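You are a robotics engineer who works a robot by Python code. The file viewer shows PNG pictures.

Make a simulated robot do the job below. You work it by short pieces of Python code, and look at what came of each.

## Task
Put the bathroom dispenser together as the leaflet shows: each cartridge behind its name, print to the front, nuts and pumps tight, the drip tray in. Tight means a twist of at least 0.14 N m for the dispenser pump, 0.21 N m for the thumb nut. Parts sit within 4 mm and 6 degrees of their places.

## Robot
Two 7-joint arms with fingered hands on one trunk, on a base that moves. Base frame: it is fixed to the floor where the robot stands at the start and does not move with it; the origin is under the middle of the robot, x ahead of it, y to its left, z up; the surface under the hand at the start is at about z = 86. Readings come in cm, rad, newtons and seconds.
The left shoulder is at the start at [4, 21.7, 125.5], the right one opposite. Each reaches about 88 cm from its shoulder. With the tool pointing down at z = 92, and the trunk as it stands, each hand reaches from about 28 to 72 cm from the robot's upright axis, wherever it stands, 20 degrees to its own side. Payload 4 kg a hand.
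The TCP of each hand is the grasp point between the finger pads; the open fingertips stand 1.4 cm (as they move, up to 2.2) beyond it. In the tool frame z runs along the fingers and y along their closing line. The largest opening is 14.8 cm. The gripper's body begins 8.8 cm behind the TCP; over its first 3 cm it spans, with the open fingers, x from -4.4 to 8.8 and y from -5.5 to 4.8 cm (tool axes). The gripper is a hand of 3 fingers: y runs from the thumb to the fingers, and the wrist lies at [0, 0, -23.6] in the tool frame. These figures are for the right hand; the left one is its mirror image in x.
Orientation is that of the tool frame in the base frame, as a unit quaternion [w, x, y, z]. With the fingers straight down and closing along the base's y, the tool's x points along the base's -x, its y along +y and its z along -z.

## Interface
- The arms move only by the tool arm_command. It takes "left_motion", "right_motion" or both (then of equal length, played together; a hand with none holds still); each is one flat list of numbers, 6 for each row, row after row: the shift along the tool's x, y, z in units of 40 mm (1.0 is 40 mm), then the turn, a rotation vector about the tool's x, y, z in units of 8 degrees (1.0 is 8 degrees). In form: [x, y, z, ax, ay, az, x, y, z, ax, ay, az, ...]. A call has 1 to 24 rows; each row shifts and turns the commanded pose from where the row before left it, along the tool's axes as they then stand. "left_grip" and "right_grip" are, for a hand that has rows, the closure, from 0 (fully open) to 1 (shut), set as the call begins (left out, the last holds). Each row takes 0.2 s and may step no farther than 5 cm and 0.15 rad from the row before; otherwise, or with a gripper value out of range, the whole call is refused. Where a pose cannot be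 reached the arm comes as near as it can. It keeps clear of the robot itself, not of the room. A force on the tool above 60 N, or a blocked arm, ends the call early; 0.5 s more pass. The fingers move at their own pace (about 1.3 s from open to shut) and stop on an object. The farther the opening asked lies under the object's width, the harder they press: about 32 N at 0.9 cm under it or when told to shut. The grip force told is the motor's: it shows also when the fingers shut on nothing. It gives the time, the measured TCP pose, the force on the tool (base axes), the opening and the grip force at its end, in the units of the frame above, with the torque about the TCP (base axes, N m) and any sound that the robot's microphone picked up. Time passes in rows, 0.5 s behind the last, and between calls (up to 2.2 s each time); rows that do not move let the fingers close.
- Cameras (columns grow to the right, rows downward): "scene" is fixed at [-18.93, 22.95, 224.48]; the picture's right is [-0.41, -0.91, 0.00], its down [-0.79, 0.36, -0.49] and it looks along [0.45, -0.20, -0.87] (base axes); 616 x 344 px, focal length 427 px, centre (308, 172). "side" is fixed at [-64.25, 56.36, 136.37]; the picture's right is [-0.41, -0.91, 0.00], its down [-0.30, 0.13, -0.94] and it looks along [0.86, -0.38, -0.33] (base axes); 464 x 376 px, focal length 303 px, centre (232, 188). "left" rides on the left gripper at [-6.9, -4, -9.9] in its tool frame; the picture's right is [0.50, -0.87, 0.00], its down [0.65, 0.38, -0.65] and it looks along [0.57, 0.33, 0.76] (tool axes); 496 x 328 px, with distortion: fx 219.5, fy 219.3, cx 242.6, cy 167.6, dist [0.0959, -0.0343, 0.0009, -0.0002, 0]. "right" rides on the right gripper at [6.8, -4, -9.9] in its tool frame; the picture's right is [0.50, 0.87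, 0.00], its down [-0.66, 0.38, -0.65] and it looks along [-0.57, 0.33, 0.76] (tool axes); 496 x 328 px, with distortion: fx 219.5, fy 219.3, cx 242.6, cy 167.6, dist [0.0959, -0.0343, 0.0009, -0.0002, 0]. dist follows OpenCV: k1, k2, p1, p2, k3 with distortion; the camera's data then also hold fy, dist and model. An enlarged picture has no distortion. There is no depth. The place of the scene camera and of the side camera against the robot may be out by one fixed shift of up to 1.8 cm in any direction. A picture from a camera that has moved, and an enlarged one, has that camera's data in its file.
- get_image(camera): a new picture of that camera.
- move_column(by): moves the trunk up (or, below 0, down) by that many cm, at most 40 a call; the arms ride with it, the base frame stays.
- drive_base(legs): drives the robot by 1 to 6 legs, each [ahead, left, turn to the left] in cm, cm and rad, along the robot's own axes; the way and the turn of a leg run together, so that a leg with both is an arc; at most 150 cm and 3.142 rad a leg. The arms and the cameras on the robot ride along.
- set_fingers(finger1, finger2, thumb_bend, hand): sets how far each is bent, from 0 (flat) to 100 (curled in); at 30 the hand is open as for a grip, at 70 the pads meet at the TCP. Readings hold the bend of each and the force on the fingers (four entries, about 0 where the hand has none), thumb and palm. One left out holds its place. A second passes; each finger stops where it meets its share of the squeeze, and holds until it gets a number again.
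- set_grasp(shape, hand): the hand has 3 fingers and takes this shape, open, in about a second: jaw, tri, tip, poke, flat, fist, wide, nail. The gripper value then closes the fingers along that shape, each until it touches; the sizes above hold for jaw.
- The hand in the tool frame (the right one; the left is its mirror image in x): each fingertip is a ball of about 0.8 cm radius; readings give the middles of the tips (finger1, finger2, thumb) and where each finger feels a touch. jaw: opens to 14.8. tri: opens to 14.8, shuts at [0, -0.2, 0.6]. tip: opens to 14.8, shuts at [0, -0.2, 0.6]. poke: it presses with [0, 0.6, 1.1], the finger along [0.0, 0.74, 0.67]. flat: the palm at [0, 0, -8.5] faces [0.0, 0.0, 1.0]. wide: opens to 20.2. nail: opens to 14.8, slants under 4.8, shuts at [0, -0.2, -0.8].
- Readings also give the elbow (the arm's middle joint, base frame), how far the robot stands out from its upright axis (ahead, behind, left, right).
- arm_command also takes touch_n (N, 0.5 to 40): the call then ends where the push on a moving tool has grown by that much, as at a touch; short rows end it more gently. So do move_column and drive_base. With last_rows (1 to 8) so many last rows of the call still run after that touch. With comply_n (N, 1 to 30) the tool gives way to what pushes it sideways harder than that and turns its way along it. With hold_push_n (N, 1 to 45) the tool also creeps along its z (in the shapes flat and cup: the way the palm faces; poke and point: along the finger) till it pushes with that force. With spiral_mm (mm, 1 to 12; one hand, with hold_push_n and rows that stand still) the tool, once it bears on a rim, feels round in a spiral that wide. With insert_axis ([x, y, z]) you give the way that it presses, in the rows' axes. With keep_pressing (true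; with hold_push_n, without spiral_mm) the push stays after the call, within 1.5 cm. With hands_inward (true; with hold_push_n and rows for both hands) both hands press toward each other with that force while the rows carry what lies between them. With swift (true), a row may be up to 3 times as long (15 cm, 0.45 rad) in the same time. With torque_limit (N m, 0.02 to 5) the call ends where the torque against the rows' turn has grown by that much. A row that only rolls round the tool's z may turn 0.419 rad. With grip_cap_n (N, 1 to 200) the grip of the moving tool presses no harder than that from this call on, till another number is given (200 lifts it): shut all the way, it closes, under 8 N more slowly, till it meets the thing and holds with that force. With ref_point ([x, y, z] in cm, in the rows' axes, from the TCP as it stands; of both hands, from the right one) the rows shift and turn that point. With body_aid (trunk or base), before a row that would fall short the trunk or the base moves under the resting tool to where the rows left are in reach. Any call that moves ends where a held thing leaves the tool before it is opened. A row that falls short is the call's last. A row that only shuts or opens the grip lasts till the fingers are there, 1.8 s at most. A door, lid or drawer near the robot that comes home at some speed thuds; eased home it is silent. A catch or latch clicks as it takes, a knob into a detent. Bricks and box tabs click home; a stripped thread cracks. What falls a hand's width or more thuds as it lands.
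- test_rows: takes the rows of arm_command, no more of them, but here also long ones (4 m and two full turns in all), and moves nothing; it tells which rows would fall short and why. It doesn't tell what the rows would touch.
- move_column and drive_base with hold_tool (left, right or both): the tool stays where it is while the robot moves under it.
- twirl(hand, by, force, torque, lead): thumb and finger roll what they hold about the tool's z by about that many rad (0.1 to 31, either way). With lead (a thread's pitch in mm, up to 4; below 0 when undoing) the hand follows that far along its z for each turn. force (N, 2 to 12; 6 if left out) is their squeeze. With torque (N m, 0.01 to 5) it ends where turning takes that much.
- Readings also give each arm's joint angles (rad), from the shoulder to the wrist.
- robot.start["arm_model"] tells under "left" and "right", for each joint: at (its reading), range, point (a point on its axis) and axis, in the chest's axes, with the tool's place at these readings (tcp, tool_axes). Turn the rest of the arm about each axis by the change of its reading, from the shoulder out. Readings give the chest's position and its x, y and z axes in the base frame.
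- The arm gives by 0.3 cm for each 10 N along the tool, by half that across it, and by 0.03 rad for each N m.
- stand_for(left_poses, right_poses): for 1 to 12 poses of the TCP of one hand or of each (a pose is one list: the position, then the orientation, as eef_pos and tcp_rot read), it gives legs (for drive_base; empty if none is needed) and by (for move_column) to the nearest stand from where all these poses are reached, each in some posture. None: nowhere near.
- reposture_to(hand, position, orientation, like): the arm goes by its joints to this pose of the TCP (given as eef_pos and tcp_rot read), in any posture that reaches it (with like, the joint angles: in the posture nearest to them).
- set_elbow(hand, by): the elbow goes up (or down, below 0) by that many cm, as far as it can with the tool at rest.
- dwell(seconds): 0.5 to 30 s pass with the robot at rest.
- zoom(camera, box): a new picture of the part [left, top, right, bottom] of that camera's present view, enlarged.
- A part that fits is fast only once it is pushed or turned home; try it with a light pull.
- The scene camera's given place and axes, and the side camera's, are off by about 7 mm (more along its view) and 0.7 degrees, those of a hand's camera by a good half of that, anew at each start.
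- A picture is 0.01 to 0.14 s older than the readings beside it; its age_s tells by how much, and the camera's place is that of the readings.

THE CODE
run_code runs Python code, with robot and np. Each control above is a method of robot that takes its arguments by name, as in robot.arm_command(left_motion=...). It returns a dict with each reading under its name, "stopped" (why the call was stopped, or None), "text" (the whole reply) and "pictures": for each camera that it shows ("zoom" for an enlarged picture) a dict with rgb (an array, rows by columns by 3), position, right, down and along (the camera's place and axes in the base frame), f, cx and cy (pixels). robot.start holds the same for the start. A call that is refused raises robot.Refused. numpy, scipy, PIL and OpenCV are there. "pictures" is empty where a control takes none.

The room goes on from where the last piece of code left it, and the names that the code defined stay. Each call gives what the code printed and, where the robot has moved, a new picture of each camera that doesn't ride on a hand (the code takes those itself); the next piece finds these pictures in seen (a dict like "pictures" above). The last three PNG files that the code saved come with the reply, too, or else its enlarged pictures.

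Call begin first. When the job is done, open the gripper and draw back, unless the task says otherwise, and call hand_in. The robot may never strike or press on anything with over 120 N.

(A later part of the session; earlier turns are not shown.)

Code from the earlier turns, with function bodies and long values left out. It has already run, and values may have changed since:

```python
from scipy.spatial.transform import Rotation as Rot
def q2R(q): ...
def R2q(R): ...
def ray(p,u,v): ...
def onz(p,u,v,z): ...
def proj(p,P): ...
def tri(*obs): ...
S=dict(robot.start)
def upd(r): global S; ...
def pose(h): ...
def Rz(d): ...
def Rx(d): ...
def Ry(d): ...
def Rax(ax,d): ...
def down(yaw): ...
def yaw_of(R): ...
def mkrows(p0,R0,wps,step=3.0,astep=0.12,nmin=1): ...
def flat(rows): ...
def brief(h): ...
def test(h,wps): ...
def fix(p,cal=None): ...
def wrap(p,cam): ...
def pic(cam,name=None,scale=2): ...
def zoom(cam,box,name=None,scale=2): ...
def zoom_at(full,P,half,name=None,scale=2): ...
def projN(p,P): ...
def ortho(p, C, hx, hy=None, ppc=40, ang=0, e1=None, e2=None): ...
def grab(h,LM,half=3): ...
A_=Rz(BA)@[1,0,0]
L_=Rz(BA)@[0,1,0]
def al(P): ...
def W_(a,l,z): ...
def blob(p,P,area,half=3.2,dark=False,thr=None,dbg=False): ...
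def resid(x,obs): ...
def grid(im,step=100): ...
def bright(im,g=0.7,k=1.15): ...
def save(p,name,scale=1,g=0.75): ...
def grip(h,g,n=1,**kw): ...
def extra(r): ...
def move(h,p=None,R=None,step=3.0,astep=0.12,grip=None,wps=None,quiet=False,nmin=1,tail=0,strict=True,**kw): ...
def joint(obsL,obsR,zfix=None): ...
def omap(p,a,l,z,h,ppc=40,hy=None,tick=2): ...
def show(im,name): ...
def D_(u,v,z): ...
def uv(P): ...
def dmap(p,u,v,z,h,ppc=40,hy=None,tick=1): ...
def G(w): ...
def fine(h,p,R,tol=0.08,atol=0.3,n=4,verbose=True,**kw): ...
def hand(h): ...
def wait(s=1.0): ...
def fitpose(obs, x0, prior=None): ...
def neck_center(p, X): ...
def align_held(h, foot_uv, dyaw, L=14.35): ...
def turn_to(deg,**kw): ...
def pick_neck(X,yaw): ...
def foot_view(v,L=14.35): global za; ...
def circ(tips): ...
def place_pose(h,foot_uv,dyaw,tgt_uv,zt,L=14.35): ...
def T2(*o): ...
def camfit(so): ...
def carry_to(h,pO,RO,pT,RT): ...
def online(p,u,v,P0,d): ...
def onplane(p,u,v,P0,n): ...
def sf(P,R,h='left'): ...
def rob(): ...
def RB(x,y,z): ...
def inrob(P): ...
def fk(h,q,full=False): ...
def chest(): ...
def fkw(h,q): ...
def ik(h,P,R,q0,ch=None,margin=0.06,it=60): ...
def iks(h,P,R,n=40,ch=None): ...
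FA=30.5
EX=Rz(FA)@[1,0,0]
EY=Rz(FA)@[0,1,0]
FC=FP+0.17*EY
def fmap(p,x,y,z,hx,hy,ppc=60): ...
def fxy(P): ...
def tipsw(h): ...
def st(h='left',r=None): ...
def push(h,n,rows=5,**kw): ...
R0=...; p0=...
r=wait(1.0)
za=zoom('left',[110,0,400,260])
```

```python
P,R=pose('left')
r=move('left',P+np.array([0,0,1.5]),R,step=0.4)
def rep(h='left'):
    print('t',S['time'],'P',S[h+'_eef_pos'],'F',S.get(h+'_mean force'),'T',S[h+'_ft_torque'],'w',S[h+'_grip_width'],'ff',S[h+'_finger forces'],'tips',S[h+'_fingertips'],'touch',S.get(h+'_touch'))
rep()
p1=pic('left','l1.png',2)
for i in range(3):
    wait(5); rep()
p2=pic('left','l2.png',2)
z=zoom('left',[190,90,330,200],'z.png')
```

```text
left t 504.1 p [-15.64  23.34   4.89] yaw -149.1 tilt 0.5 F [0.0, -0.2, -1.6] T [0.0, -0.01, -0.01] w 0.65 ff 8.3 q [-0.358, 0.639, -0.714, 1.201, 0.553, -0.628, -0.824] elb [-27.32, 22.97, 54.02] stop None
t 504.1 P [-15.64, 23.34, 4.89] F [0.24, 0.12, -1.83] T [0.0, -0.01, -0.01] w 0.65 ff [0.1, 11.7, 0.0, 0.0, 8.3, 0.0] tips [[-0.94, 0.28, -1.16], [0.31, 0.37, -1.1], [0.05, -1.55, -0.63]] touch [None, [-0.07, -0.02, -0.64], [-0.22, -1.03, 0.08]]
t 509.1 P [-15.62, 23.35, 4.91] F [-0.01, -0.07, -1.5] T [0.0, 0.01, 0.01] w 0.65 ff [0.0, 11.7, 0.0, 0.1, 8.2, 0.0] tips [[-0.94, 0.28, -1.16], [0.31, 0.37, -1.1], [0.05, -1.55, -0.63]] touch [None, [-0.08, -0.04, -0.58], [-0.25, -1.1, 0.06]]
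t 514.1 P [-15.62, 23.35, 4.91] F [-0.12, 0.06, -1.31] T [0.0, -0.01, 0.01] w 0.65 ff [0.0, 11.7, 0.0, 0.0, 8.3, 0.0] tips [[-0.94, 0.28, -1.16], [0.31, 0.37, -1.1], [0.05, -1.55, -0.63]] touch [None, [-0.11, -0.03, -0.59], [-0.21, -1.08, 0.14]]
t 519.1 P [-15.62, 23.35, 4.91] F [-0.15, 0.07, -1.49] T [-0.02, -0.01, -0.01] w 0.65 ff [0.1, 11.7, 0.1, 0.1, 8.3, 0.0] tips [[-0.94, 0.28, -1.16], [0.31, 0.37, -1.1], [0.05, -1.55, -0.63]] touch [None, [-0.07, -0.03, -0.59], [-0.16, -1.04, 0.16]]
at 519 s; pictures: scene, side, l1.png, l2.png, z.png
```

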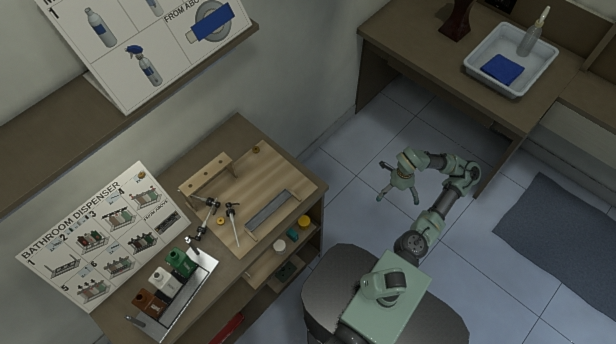

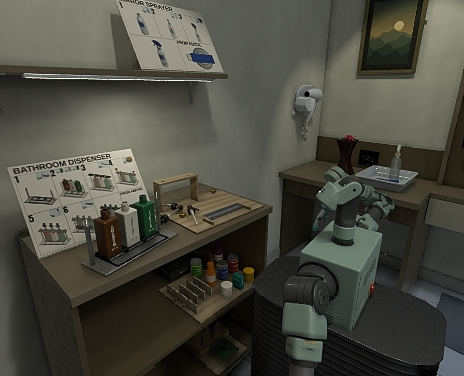

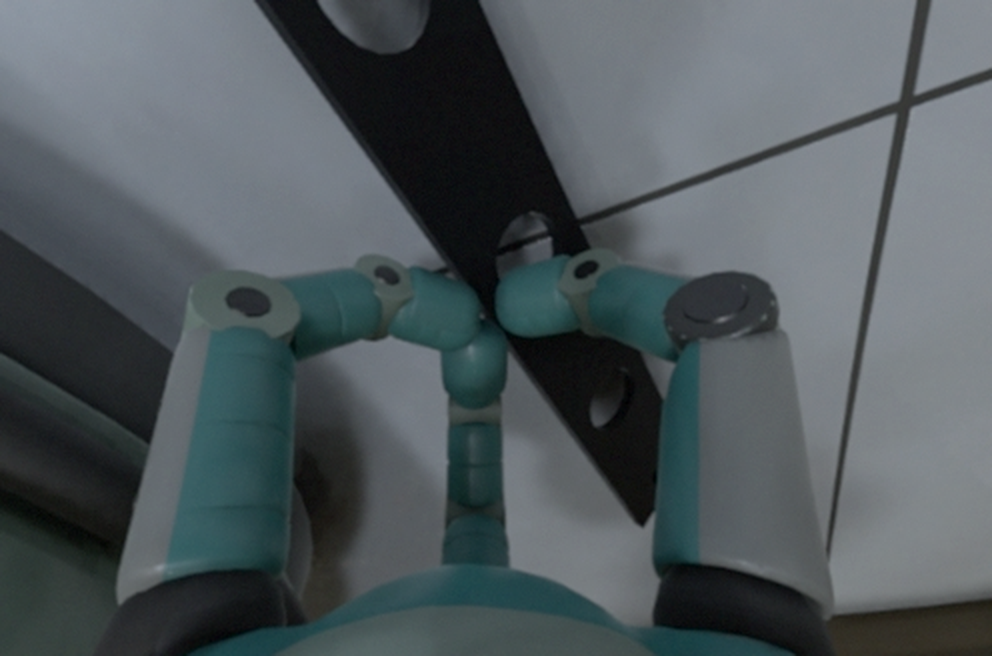

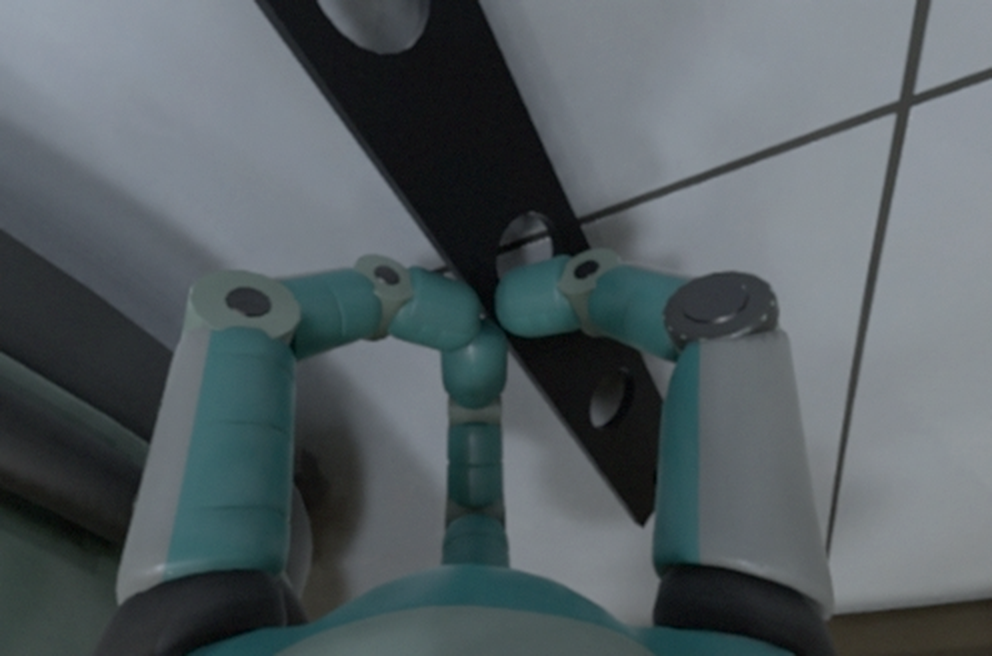

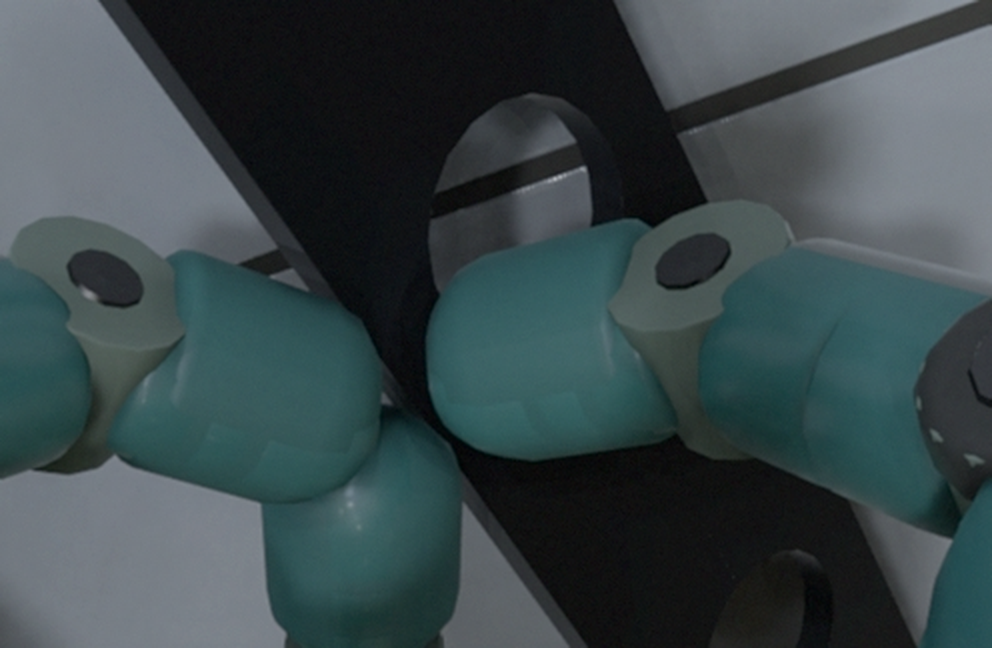

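```python
P,R=pose('left')
wps=[(P+np.array([0,0,2.0]),R),(P,R),(P+np.array([0,0,2.0])+EY*2,R),(P+np.array([0,0,1.0]),R),(P+np.array([0,0,1.0])+EY*2,Rz(10)@R),(P+np.array([0,0,1.0])+EY*2,R)]
print(Rz(10))
r=move('left',wps=wps,step=1.5,astep=0.08)
wait(1); rep()
p3=pic('left','l3.png',2)
print(inrob(pose('left')[0]))
am=robot.start['arm_model']['left']
print([j['range'] for j in am['joints']] if 'joints' in am else am)
```

```text
[[ 0.985 -0.174  0.   ]
 [ 0.174  0.985  0.   ]
 [ 0.     0.     1.   ]]
left t 522.3 p [-16.73  24.96   5.91] yaw -149.5 tilt 0.3 F [-1.4, -0.2, -1.1] T [0.0, -0.01, -0.02] w 0.65 ff 8.1 q [-0.367, 0.695, -0.731, 1.227, 0.579, -0.604, -0.824] elb [-27.99, 24.43, 55.0] stop None
t 523.3 P [-16.72, 24.95, 5.91] F [0.29, 0.14, -1.59] T [-0.01, -0.02, 0.04] w 0.65 ff [0.0, 12.2, 0.0, 0.0, 8.3, 0.0] tips [[-0.94, 0.28, -1.16], [0.32, 0.34, -1.1], [0.05, -1.55, -0.63]] touch [None, [-0.14, -0.02, -0.54], [-0.08, -1.07, 0.11]]
[ 5.997 38.002  5.91 ]
{'at': [-0.08744, 2.07589, 0.36076, 2.34014, -1.54252, 1.67255, -1.23866], 'range': [[-1.15192, 2.96706], [-0.40143, 2.56563], [-2.56563, 2.56563], [0.03491, 2.51327], [-2.86234, 2.86234], [-2.86234, 2.86234], [-3.00197, 3.00197]], 'point': [[3.56, 14.4, 0.12], [3.56, 21.42, 0.14], [4.01, 31.0, 5.44], [7.92, 52.83, 18.5], [15.88, 47.86, 18.49], [28.35, 34.05, 15.24], [28.39, 34.07, 9.74]], 'axis': [[0.0, -1.0, -0.0019], [0.9965, 0.0002, -0.0838], [-0.0405, -0.8742, -0.4839], [0.2832, 0.4544, -0.8446], [-0.6602, 0.7312, 0.172], [0.2789, 0.8173, 0.5042], [-0.0061, -0.0028, 1.0]], 'slides': [False, False, False, False, False, False, False], 'tcp': [28.5, 34.12, -8.32], 'tool_axes': [[-1.0, -0.0003, -0.0062], [-0.0004, 1.0, 0.0028], [0.0061, 0.0028, -1.0]]}
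at 523 s; pictures: scene, side, l3.png
```

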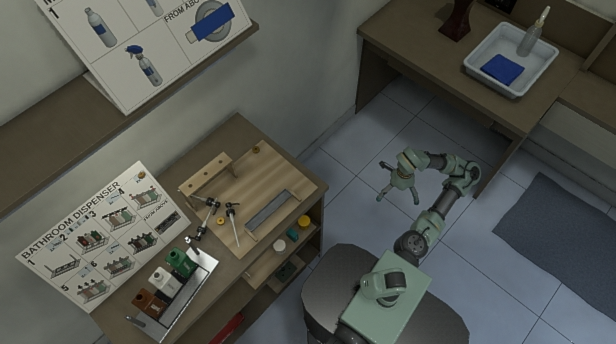

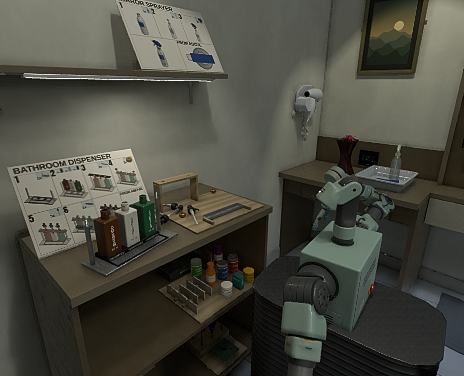

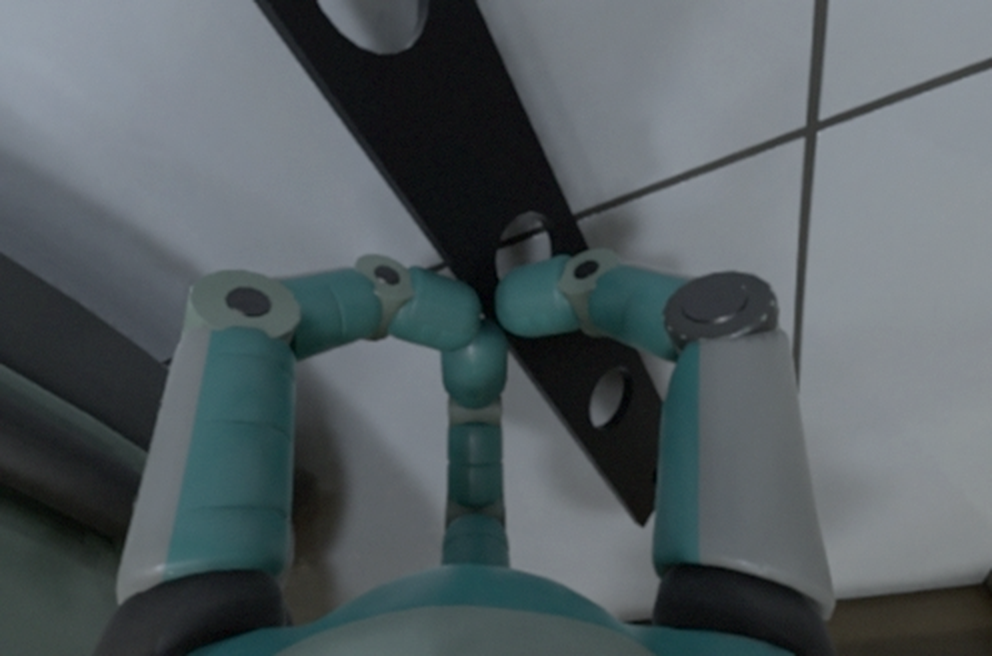

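```python
hd=np.degrees(S['robot x, y, heading'][2])
cz=S['chest position'][2]
def wp(x,y,dz,yawrel): return (RB(x,y,cz+dz),down(hd+yawrel))
path=[wp(6,42,-68,181),wp(10,46,-55,178),wp(18,48,-40,165),wp(25,46,-25,150),wp(35,36,-22,125),wp(42,22,-22,105),wp(44,10,-25,92)]
r=test('left',path)
print(r if isinstance(r,str) else (r['text'] if r is not None and 'text' in r else r))
q=np.array(S['left_joint angles'])
P0,R0=pose('left')
from scipy.spatial.transform import Slerp
prev=(P0,R0)
for P1,R1 in path:
    sl=Slerp([0,1],Rot.from_matrix([prev[1],R1]))
    for s in np.linspace(0.2,1,5):
        out=ik('left',prev[0]+(P1-prev[0])*s,sl(s).as_matrix(),q)
        q=out[0]
    print(np.round(inrob(P1),1),np.round(q,2),out[1:])
    prev=(P1,R1)
```

```text
every row is in reach
left fingertips at the last pose, as now bent (base frame): [[29.4, 20.2, 59.3], [30.1, 19.2, 59.3], [31.4, 20.4, 58.9]]
[ 6.  42.  15.2] [-0.55  0.96 -0.63  1.61  0.64 -0.72 -0.67] (True,)
[10.  46.  28.2] [-0.75  1.39 -0.5   1.99  0.74 -0.73 -0.47] (True,)
[18.  48.  43.2] [-0.69  2.06 -0.65  2.23  0.63 -0.37 -0.29] (True,)
[25.  46.  58.2] [-0.31  2.41 -0.65  2.3   2.02 -0.41 -1.67] (True,)
[35.  36.  61.2] [-0.5   2.51 -0.1   2.23  2.2  -0.64 -1.76] (True,)
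[42.  22.  61.2] [-0.9   2.51  0.65  2.09  2.17 -1.09 -1.48] (True,)
[44.  10.  58.2] [-1.09  2.51  0.94  2.12  2.05 -1.15 -1.47] (False,)
at 523 s; pictures: scene, side
```

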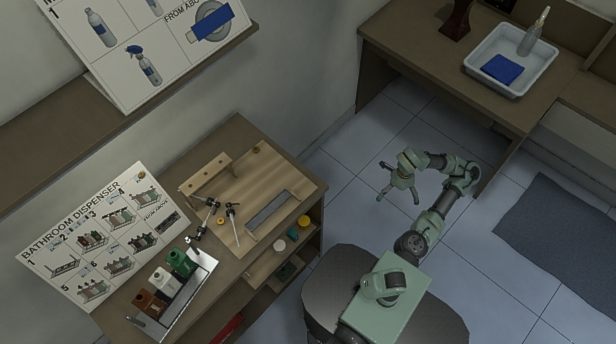

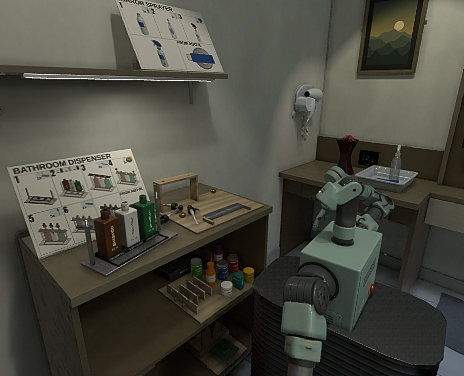

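```python
r=move('left',wps=path[:2],step=1.5,astep=0.05)
rep()
assert S['left_finger forces'][4]>5 and S['left_grip_width']>0.4
r=robot.move_column(by=22); upd(r); rep(); print(r['stopped'],S['chest position'])
assert S['left_finger forces'][4]>5 and S['left_grip_width']>0.4
r=robot.move_column(by=22); upd(r); rep(); print(r['stopped'],S['chest position'],S['trunk travel left (down, up)'])
p3=pic('left','l3.png',2)
print(S['left_joint angles'])
```

```text
left t 527.1 p [-16.91  33.89  28.29] yaw -152.1 tilt 0.2 F [-0.4, 0.3, -2.7] T [0.02, -0.01, -0.01] w 0.64 ff 7.6 q [-0.778, 1.398, -0.483, 2.009, 0.714, -0.737, -0.433] elb [-30.67, 39.0, 76.16] stop None
t 527.1 P [-16.91, 33.89, 28.29] F [0.29, 0.14, -1.59] T [0.02, -0.01, -0.01] w 0.64 ff [0.0, 12.7, 0.0, 0.0, 8.4, 0.0] tips [[-0.94, 0.28, -1.16], [0.32, 0.34, -1.1], [0.05, -1.55, -0.63]] touch [None, [-0.06, 0.02, -0.56], [-0.03, -1.08, 0.14]]
t 530.3 P [-17.05, 33.89, 50.16] F [0.29, 0.14, -1.59] T [-0.02, -0.02, -0.05] w 0.64 ff [0.1, 12.9, 0.0, 0.0, 8.2, 0.0] tips [[-0.94, 0.28, -1.16], [0.32, 0.34, -1.1], [0.05, -1.55, -0.63]] touch [None, [-0.06, 0.0, -0.57], [-0.14, -1.07, 0.25]]
None [-2.7, -11.21, 104.99]
t 533.7 P [-16.98, 34.02, 72.11] F [0.29, 0.14, -1.59] T [-0.03, -0.01, -0.02] w 0.64 ff [0.0, 13.0, 0.1, 0.1, 8.3, 0.1] tips [[-0.94, 0.28, -1.16], [0.32, 0.34, -1.1], [0.05, -1.55, -0.63]] touch [None, [-0.06, 0.0, -0.6], [-0.07, -1.08, 0.17]]
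None [-2.68, -11.2, 127.23] [-44.1, 6.4]
[-0.787, 1.384, -0.463, 2.002, 0.731, -0.745, -0.457]
at 534 s; pictures: scene, side, l3.png
```

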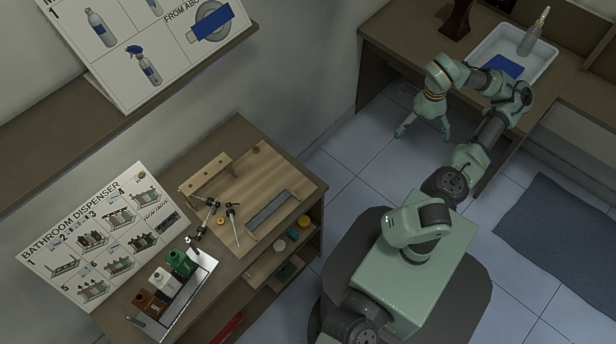

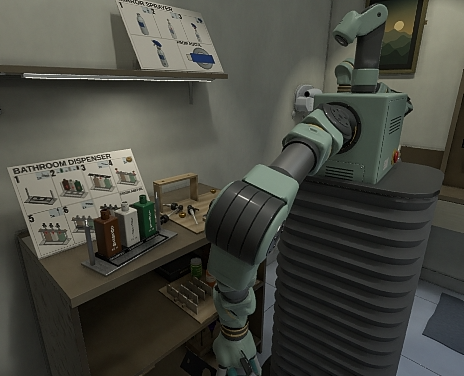

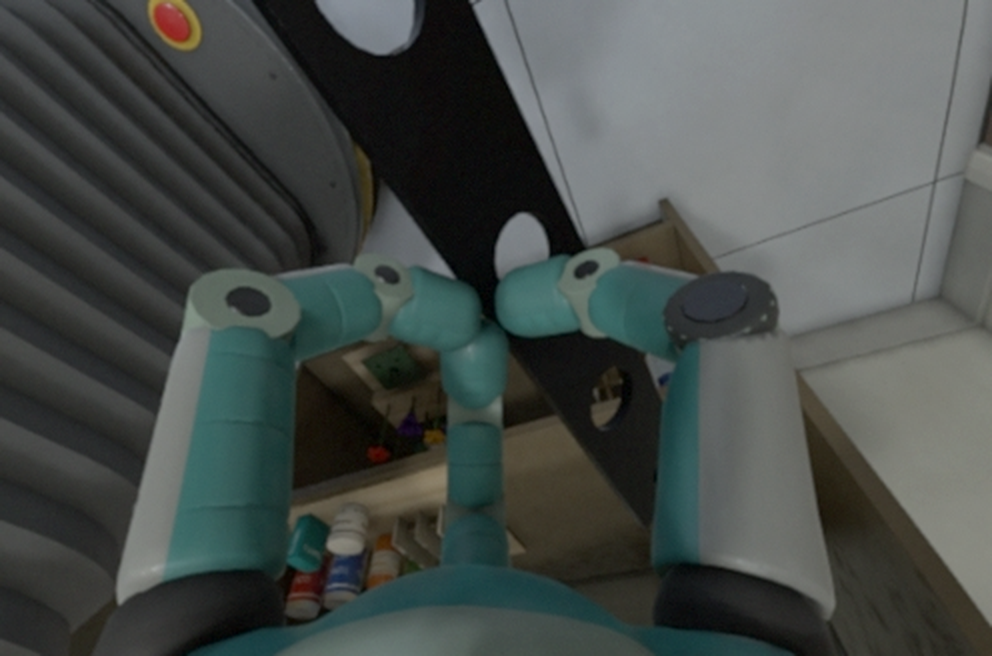

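```python
hd=np.degrees(S['robot x, y, heading'][2]); cz=S['chest position'][2]
path=[wp(18,48,-40,165),wp(25,46,-25,150),wp(33,38,-17,128)]
print(test('left',path))
r=move('left',wps=path[:1],step=1.5,astep=0.04); rep()
assert S['left_finger forces'][4]>5 and S['left_grip_width']>0.4
r=move('left',wps=path[1:2],step=1.2,astep=0.04); rep()
assert S['left_finger forces'][4]>5 and S['left_grip_width']>0.4
r=move('left',wps=path[2:3],step=1.2,astep=0.04); rep()
p3=pic('left','l3.png',2)
```

```text
{'stopped': None, 'text': 'every row is in reach\nleft fingertips at the last pose, as now bent (base frame): [[5.7, 38.1, 111.6], [6.8, 37.6, 111.6], [7.2, 39.4, 111.1]]', 'every row is in reach': '', 'left fingertips at the last pose, as now bent (base frame)': [[5.7, 38.1, 111.6], [6.8, 37.6, 111.6], [7.2, 39.4, 111.1]], 'pictures': {}}
left t 536.5 p [-11.34  39.45  87.37] yaw -165.3 tilt 0.1 F [-0.7, 0.5, -1.9] T [0.0, 0.0, 0.04] w 0.64 ff 7.3 q [-0.66, 2.063, -0.688, 2.253, 0.567, -0.382, -0.23] elb [-16.38, 43.9, 138.31] stop None
t 536.5 P [-11.34, 39.45, 87.37] F [0.29, 0.14, -1.59] T [0.0, 0.0, 0.04] w 0.64 ff [0.1, 13.3, 0.0, 0.0, 8.3, 0.0] tips [[-0.94, 0.28, -1.16], [0.32, 0.34, -1.1], [0.05, -1.55, -0.63]] touch [None, [-0.11, -0.03, -0.59], [-0.15, -1.04, 0.24]]
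left t 541.5 p [ -3.99  41.16 102.34] yaw 179.5 tilt 0.5 F [-0.3, 0.2, -2.0] T [-0.03, 0.0, -0.02] w 0.64 ff 7.7 q [0.007, 2.164, -0.632, 2.32, 1.92, -0.859, -1.377] elb [-23.23, 37.92, 146.3] stop None
t 541.5 P [-3.99, 41.16, 102.34] F [0.29, 0.14, -1.59] T [-0.03, 0.0, -0.02] w 0.64 ff [0.0, 13.5, 0.1, 0.0, 8.2, 0.0] tips [[-0.94, 0.28, -1.16], [0.32, 0.34, -1.1], [0.05, -1.55, -0.63]] touch [None, [-0.11, -0.05, -0.59], [-0.1, -1.05, 0.21]]
left t 545.4 p [  6.65  38.29 110.22] yaw 157.5 tilt 0.5 F [0.2, -0.7, -0.2] T [-0.03, 0.01, 0.01] w 0.64 ff 8.1 q [-0.222, 2.292, -0.059, 2.265, 2.281, -1.07, -1.578] elb [-16.26, 37.54, 150.21] stop None
t 545.4 P [6.65, 38.29, 110.22] F [0.29, 0.14, -1.59] T [-0.03, 0.01, 0.01] w 0.64 ff [0.0, 13.7, 0.0, 0.0, 8.2, 0.0] tips [[-0.94, 0.28, -1.16], [0.32, 0.34, -1.1], [0.05, -1.55, -0.63]] touch [None, [-0.03, 0.07, -0.58], [-0.12, -1.08, 0.23]]
at 545 s; pictures: scene, side, l3.png
```

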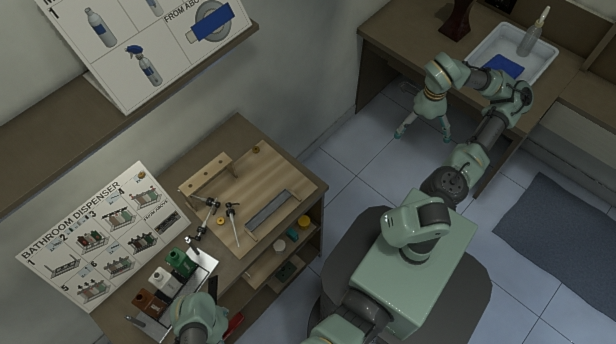

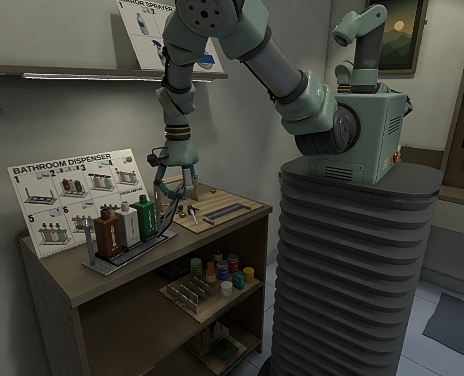

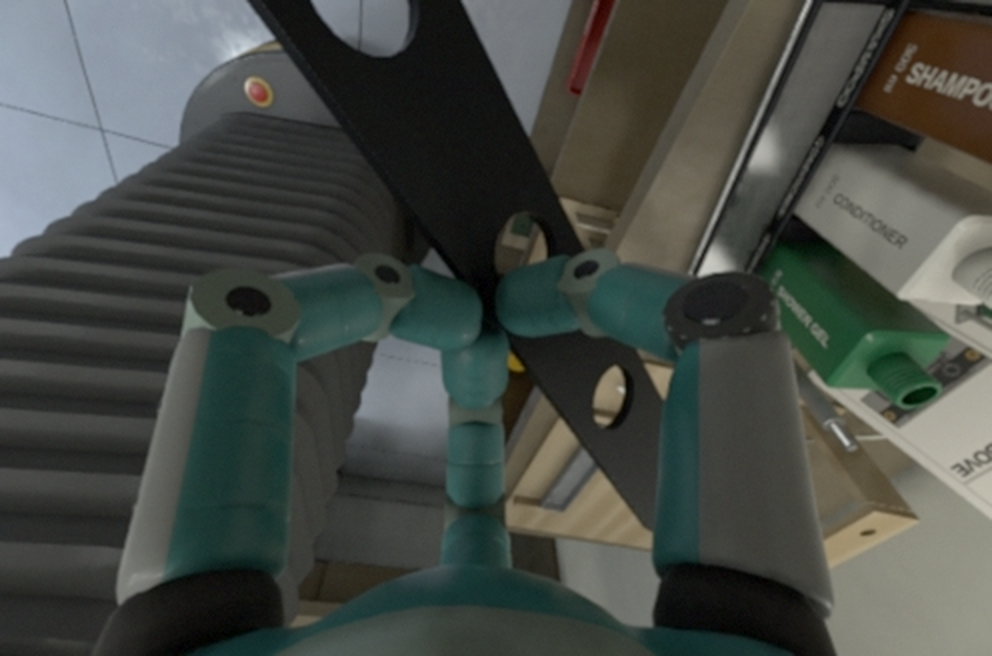

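```python
x,y,h=S['robot x, y, heading']
d=-np.array([x,y]); ah=d@[np.cos(h),np.sin(h)]; lf=d@[-np.sin(h),np.cos(h)]
print(ah,lf)
r=robot.drive_base(legs=[[float(ah),float(lf),0.0]]); upd(r); print(r['stopped'],S['robot x, y, heading']); rep()
assert S['left_finger forces'][4]>5 and S['left_grip_width']>0.4
r=turn_to(0); print(S['robot x, y, heading']); rep()
p3=pic('left','l3.png',2)
print(al(pose('left')[0]))
```

```text
8.200046278089244 8.048865823033376
None [0.44, -0.2, 0.512]
t 547.6 P [9.82, 48.93, 110.24] F [0.29, 0.14, -1.59] T [-0.03, 0.01, 0.02] w 0.64 ff [0.0, 13.8, 0.1, 0.0, 8.4, 0.1] tips [[-0.94, 0.28, -1.16], [0.32, 0.34, -1.1], [0.05, -1.55, -0.63]] touch [None, [-0.06, -0.02, -0.57], [-0.06, -1.06, 0.2]]
[] None [0.33, -0.55, 0.001]
[0.33, -0.55, 0.001]
t 549.6 P [32.87, 38.34, 110.21] F [0.29, 0.14, -1.59] T [-0.04, 0.01, 0.01] w 0.64 ff [0.1, 13.7, 0.0, 0.1, 8.1, 0.1] tips [[-0.94, 0.28, -1.16], [0.32, 0.34, -1.1], [0.05, -1.55, -0.63]] touch [None, [-0.13, -0.04, -0.63], [-0.12, -1.08, 0.16]]
[ 44.839  23.235 110.21 ]
at 550 s; pictures: scene, side, l3.png
```

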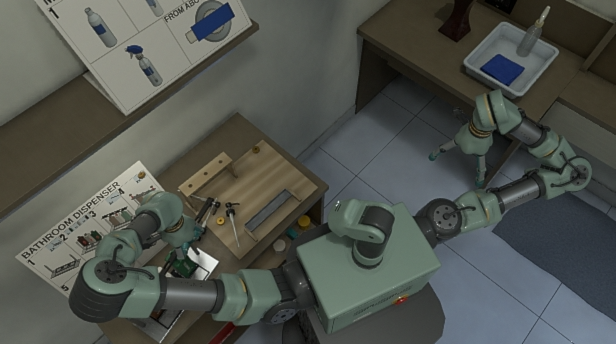

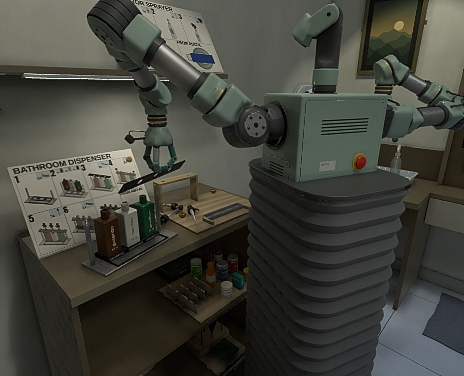

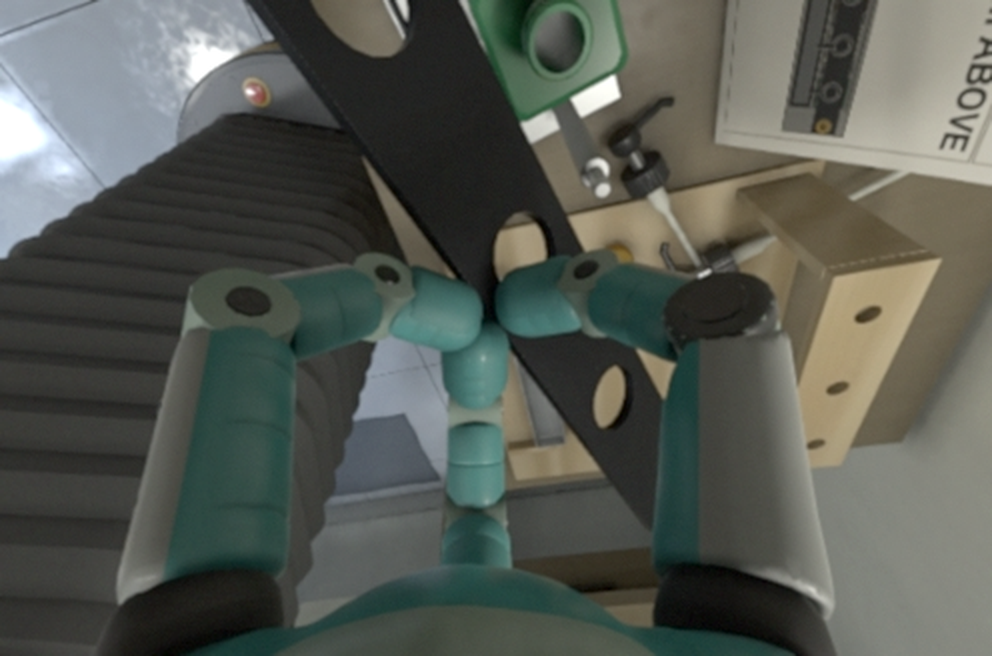

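```python
R112=down(112)
path=[(W_(45,-5,109),R112),(W_(44,-5,98),R112)]
print(test('left',path)['text'])
r=move('left',wps=path,step=1.5,astep=0.04); rep()
p3=pic('left','l3.png',2)
full=pic('side')
zs=zoom('side',[150,170,260,245],'zs.png')
sc=pic('scene')
zc=zoom('scene',[170,150,330,270],'zc.png')
```

```text
left hand would fall short: row 5, 6, 7 (row 5: joint 1, 2 at its end (1 is at the shoulder); short by 1.1 cm and 0.017 rad; another posture of the arm reaches the last pose; with body_aid the robot looks for a place from which the rows are in reach)
left fingertips at the last pose, as now bent (base frame): [[42.1, 12.4, 99.0], [42.6, 11.3, 99.0], [44.1, 12.2, 98.5]]
   ! ['left hand out of reach, approached as far as the arm can: row 19 (row 19: joint 1, 2 at its end (1 is at the shoulder); short by 1.2 cm and 0.017 rad)']
left t 554.1 p [ 43.13  13.17 109.06] yaw 112.8 tilt 0.5 F [0.4, -0.8, -1.7] T [-0.04, -0.02, -0.02] w 0.64 ff 8.1 q [-1.155, 2.557, 1.203, 2.04, 2.276, -1.548, -0.932] elb [34.05, 38.75, 139.51] stop None
Traceback (most recent call last):
  File "code100", line 4, in <module>
    r=move('left',wps=path,step=1.5,astep=0.04); rep()
  File "code17", line 20, in move
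    raise RuntimeError('not reached %.2f cm %.1f deg %s'%(err,ea,r['stopped']))
RuntimeError: not reached 11.15 cm 1.0 deg None
at 554 s; pictures: scene, side
```

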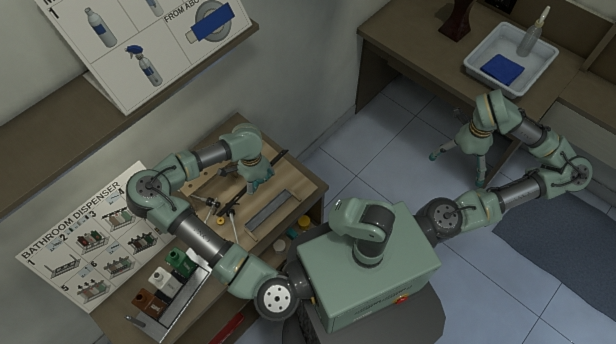

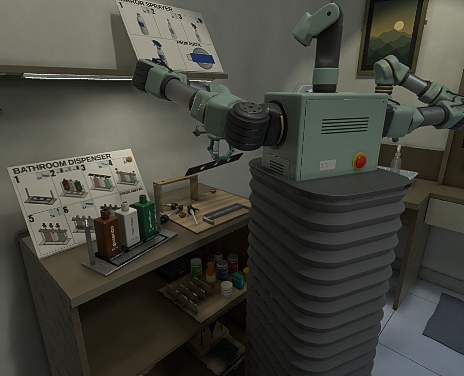

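```python
path=[(W_(44.5,-4,98),R112),(W_(43,-5,92),R112)]
print(test('left',path)['text'])
print(S['stands out'],S['right_elbow'],S['right_eef_pos'])
q=np.array(S['left_joint angles'])
sol=iks('left',W_(43,-5,91),R112)
for s in sol[:12]: print(np.round(s,2) if not isinstance(s,tuple) else s)
```

```text
left hand would fall short: row 1, 2, 3, 4 (row 1: joint 1, 2 at its end (1 is at the shoulder); short by 4.6 cm and 0.0 rad; another posture of the arm reaches the last pose; with body_aid the robot looks for a place from which the rows are in reach)
left fingertips at the last pose, as now bent (base frame): [[41.2, 12.3, 93.1], [41.6, 11.2, 93.1], [43.2, 12.1, 92.6]]
[49.4, 27.6, 46.5, 65.4] [2.25, -58.32, 128.58] [20.17, -42.31, 119.36]
[ 1.01  0.54 -1.26  1.99 -2.78  2.18  0.95]
[ 1.87  0.28 -2.48  1.99 -1.83  0.82  1.75]
[ 0.99  0.54 -1.24  1.99 -2.8   2.21  0.92]
[ 1.82  0.34 -2.4   1.99  1.74 -0.93 -0.94]
[ 1.05  0.56 -1.32  1.99 -2.71  2.11  1.01]
[ 1.02  0.55 -1.28  1.99 -2.75  2.15  0.97]
[ 0.85  0.48 -1.03  1.99  2.   -2.49 -0.55]
[ 1.52  0.53 -1.95  1.99  1.77 -1.44 -0.84]
[ 1.58  0.51 -2.03  1.99 -2.15  1.36  1.52]
[ 0.91  0.51 -1.12  1.99  1.95 -2.35 -0.61]
[ 1.52  0.53 -1.95  1.99 -2.2   1.44  1.47]
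[ 1.5   0.54 -1.92  1.99 -2.22  1.47  1.46]
at 554 s; pictures: scene, side
```

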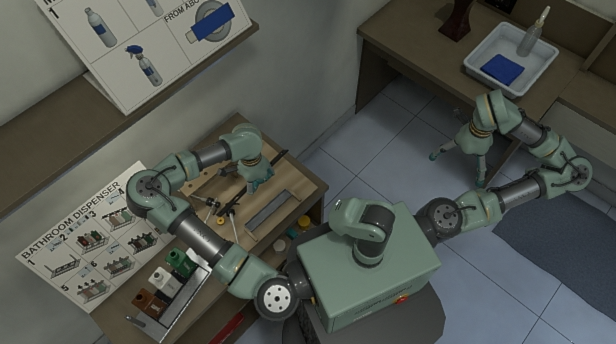

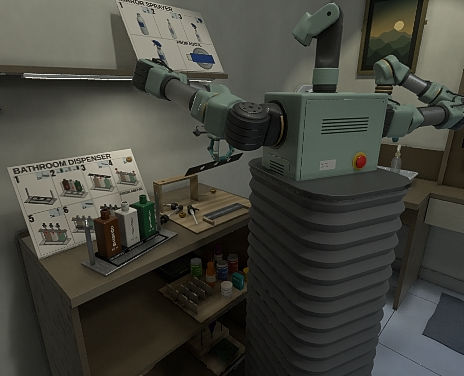

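```python
c=chest(); print(c)
def ch_at(hdeg,x=0,y=0,z=127.2):
    c0=chest()
    h0=np.degrees(S['robot x, y, heading'][2]); b=np.array(S['robot x, y, heading'][:2]+[0])
    Rr=Rz(hdeg-h0)
    pos=Rr@(np.array(c0[0])-b)+np.array([x,y,0]); pos[2]=z
    return (pos,Rr@np.array(c0[1]))
def track(h,q,poses,ch=None,n=6):
    out=[];prev=poses[0]
    for P1,R1 in poses[1:]:
        sl=Slerp([0,1],Rot.from_matrix([prev[1],R1])); ok=True
        for s in np.linspace(1/n,1,n):
            q,o=ik(h,prev[0]+(P1-prev[0])*s,sl(s).as_matrix(),q,ch=ch)
        out.append((np.round(q,2),o)); prev=(P1,R1)
    return out
print(fkw('left',np.array(S['left_joint angles'])),pose('left'))
q0=np.array([-0.222, 2.292, -0.059, 2.265, 2.281, -1.07, -1.578])
for hdg,bx,by,cz in [(-10,0,0,127),(-15,0,0,127),(-20,0,0,127),(-25,0,0,127),(-15,0,0,118),(-10,0,0,112),(0,0,0,108),(-10,0,-10,127),(-10,3,-15,127)]:
    ch=ch_at(hdg,bx,by,cz)
    st0=(Rz(hdg)@np.array([33,38,0])+np.array([bx,by,cz-17]),down(hdg+128))
    Rt=Rax(L_,-30)@R112
    o=track('left',q0,[st0,(W_(44,-5,100),R112),(W_(42,-5,92),R112),(W_(42,-5,90),Rt)],ch=ch)
    print(hdg,bx,by,cz,o)
print(Rt[:,2],A_)
```

```text
(array([  0.74,  -0.43, 127.36]), array([[ 1.   , -0.001,  0.003],
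       [ 0.001,  1.   , -0.001],
       [-0.003,  0.001,  1.   ]]))
(array([ 42.769,  12.971, 109.389]), array([[ 0.386, -0.922,  0.009],
       [-0.922, -0.386, -0.003],
       [ 0.006, -0.007, -1.   ]]), array([[  4.289,  13.973, 127.485],
       [  4.289,  20.993, 127.509],
       [ 12.644,  27.037, 131.216],
       [ 33.98 ,  38.797, 139.513],
       [ 38.689,  30.839, 137.912],
       [ 42.573,  13.033, 132.948],
       [ 42.615,  13.023, 127.448]])) (array([ 43.13,  13.17, 109.06]), array([[ 0.388, -0.922,  0.004],
       [-0.922, -0.388, -0.008],
       [ 0.009, -0.001, -1.   ]]))
-10 0 0 127 [(array([-1.09,  2.51,  0.79,  2.18,  1.94, -1.12, -0.91]), False), (array([-1.09,  2.51,  0.55,  2.25,  1.63, -0.82, -0.89]), False), (array([-1.09,  2.51,  0.5 ,  2.45,  1.11, -1.16, -0.28]), False)]
-15 0 0 127 [(array([-0.97,  2.51,  0.59,  2.24,  1.89, -0.97, -0.9 ]), True), (array([-1.09,  2.51,  0.48,  2.27,  1.55, -0.8 , -0.76]), False), (array([-1.09,  2.51,  0.45,  2.45,  1.12, -1.18, -0.19]), False)]
-20 0 0 127 [(array([-0.86,  2.51,  0.39,  2.31,  1.81, -0.81, -0.89]), True), (array([-1.09,  2.51,  0.4 ,  2.31,  1.44, -0.77, -0.61]), False), (array([-1.09,  2.51,  0.39,  2.45,  1.12, -1.19, -0.11]), False)]
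-25 0 0 127 [(array([-0.76,  2.51,  0.2 ,  2.37,  1.71, -0.68, -0.85]), True), (array([-1.08,  2.48,  0.3 ,  2.36,  1.29, -0.75, -0.45]), True), (array([-1.09,  2.51,  0.32,  2.45,  1.12, -1.19, -0.02]), False)]
-15 0 0 118 [(array([-0.72,  2.51,  0.59,  2.23,  2.25, -1.08, -1.08]), True), (array([-0.97,  2.51,  0.64,  2.3 ,  1.88, -1.01, -0.81]), True), (array([-1.09,  2.51,  0.74,  2.45,  1.53, -1.47, -0.22]), False)]
-10 0 0 112 [(array([-0.75,  2.51,  0.85,  2.11,  2.47, -1.36, -1.08]), True), (array([-0.95,  2.51,  0.87,  2.23,  2.16, -1.24, -0.89]), True), (array([-1.09,  2.51,  1.01,  2.45,  1.78, -1.66, -0.28]), False)]
0 0 0 108 [(array([-1.09,  2.51,  1.44,  1.97,  2.57, -1.84, -0.86]), False), (array([-1.09,  2.51,  1.23,  2.13,  2.31, -1.52, -0.93]), False), (array([-1.09,  2.51,  1.19,  2.45,  1.8 , -1.67, -0.42]), False)]
-10 0 -10 127 [(array([-0.82,  2.51,  0.28,  2.21,  1.92, -0.74, -1.31]), True), (array([-1.08,  2.51,  0.33,  2.21,  1.51, -0.69, -0.96]), True), (array([-1.09,  2.51,  0.26,  2.45,  0.87, -1.15, -0.16]), False)]
-10 3 -15 127 [(array([-0.71,  2.35,  0.15,  2.3 ,  1.82, -0.79, -1.32]), True), (array([-1.01,  2.33,  0.23,  2.3 ,  1.4 , -0.75, -0.98]), True), (array([-1.09,  2.51,  0.07,  2.45,  0.67, -1.1 , -0.06]), False)]
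[ 0.464  0.187 -0.866] [0.927 0.375 0.   ]
at 554 s; pictures: none, as the robot has not moved
```

```python
sc=pic('scene')
print([np.round(onz(sc,u,v,78),1) for u,v in [(358,30),(520,137)]])
def goto_base(tx,ty,tdeg,**kw):
    x,y,h=S['robot x, y, heading']
    d=np.array([tx-x,ty-y]); ah=d@[np.cos(h),np.sin(h)]; lf=d@[-np.sin(h),np.cos(h)]
    legs=[[float(ah),float(lf),0.0]]
    if abs(np.radians(tdeg)-h)>0.02: legs.append([0.0,0.0,float(np.radians(tdeg)-h)])
    r=robot.drive_base(legs=legs,**kw); upd(r); print(extra(r),r['stopped'],S['robot x, y, heading']); return r
b=W_(-3,-13,0)
r=goto_base(b[0],b[1],-6,hold_tool='left'); rep(); print(S['left_joint angles'])
path=[(W_(44,-5,104),R112),(W_(44,-5,97),R112)]
t=test('left',path+[(W_(42,-5,90),R112)])['text']; print(t)
if t.startswith('every'):
    r=move('left',wps=path,step=1.2,astep=0.04); rep()
p3=pic('left','l3.png',2)
zs=zoom('side',[150,170,260,245],'zs.png')
zc=zoom('scene',[170,150,330,270],'zc.png')
```

```text
[array([119. , -65.7,  78. ]), array([ 35.9, -97.8,  78. ])]
[] None [2.31, -13.03, -0.105]
t 558.5 P [43.25, 13.13, 108.99] F [0.29, 0.14, -1.59] T [-0.02, -0.03, 0.03] w 0.64 ff [0.0, 13.9, 0.1, 0.1, 8.2, 0.0] tips [[-0.94, 0.28, -1.16], [0.32, 0.34, -1.1], [0.05, -1.55, -0.63]] touch [None, [-0.13, 0.01, -0.61], [-0.09, -1.05, 0.13]]
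[-1.045, 2.054, 1.114, 2.208, 2.295, -1.73, -1.056]
every row is in reach
left fingertips at the last pose, as now bent (base frame): [[40.2, 11.8, 91.2], [40.6, 10.7, 91.2], [42.2, 11.6, 90.7]]
left t 561.2 p [42.56 11.81 97.  ] yaw 112.2 tilt 0.2 F [-0.2, -0.6, -0.7] T [-0.01, 0.02, 0.0] w 0.64 ff 8.1 q [-1.141, 2.194, 0.747, 2.229, 1.822, -1.234, -1.105] elb [33.36, 34.36, 134.61] stop None
t 561.2 P [42.56, 11.81, 97.0] F [0.29, 0.14, -1.59] T [-0.01, 0.02, 0.0] w 0.64 ff [0.1, 13.8, 0.1, 0.1, 8.1, 0.0] tips [[-0.94, 0.28, -1.16], [0.32, 0.34, -1.1], [0.05, -1.55, -0.63]] touch [None, [-0.07, -0.03, -0.58], [-0.1, -1.07, 0.27]]
at 561 s; pictures: scene, side, l3.png, zs.png, zc.png
```

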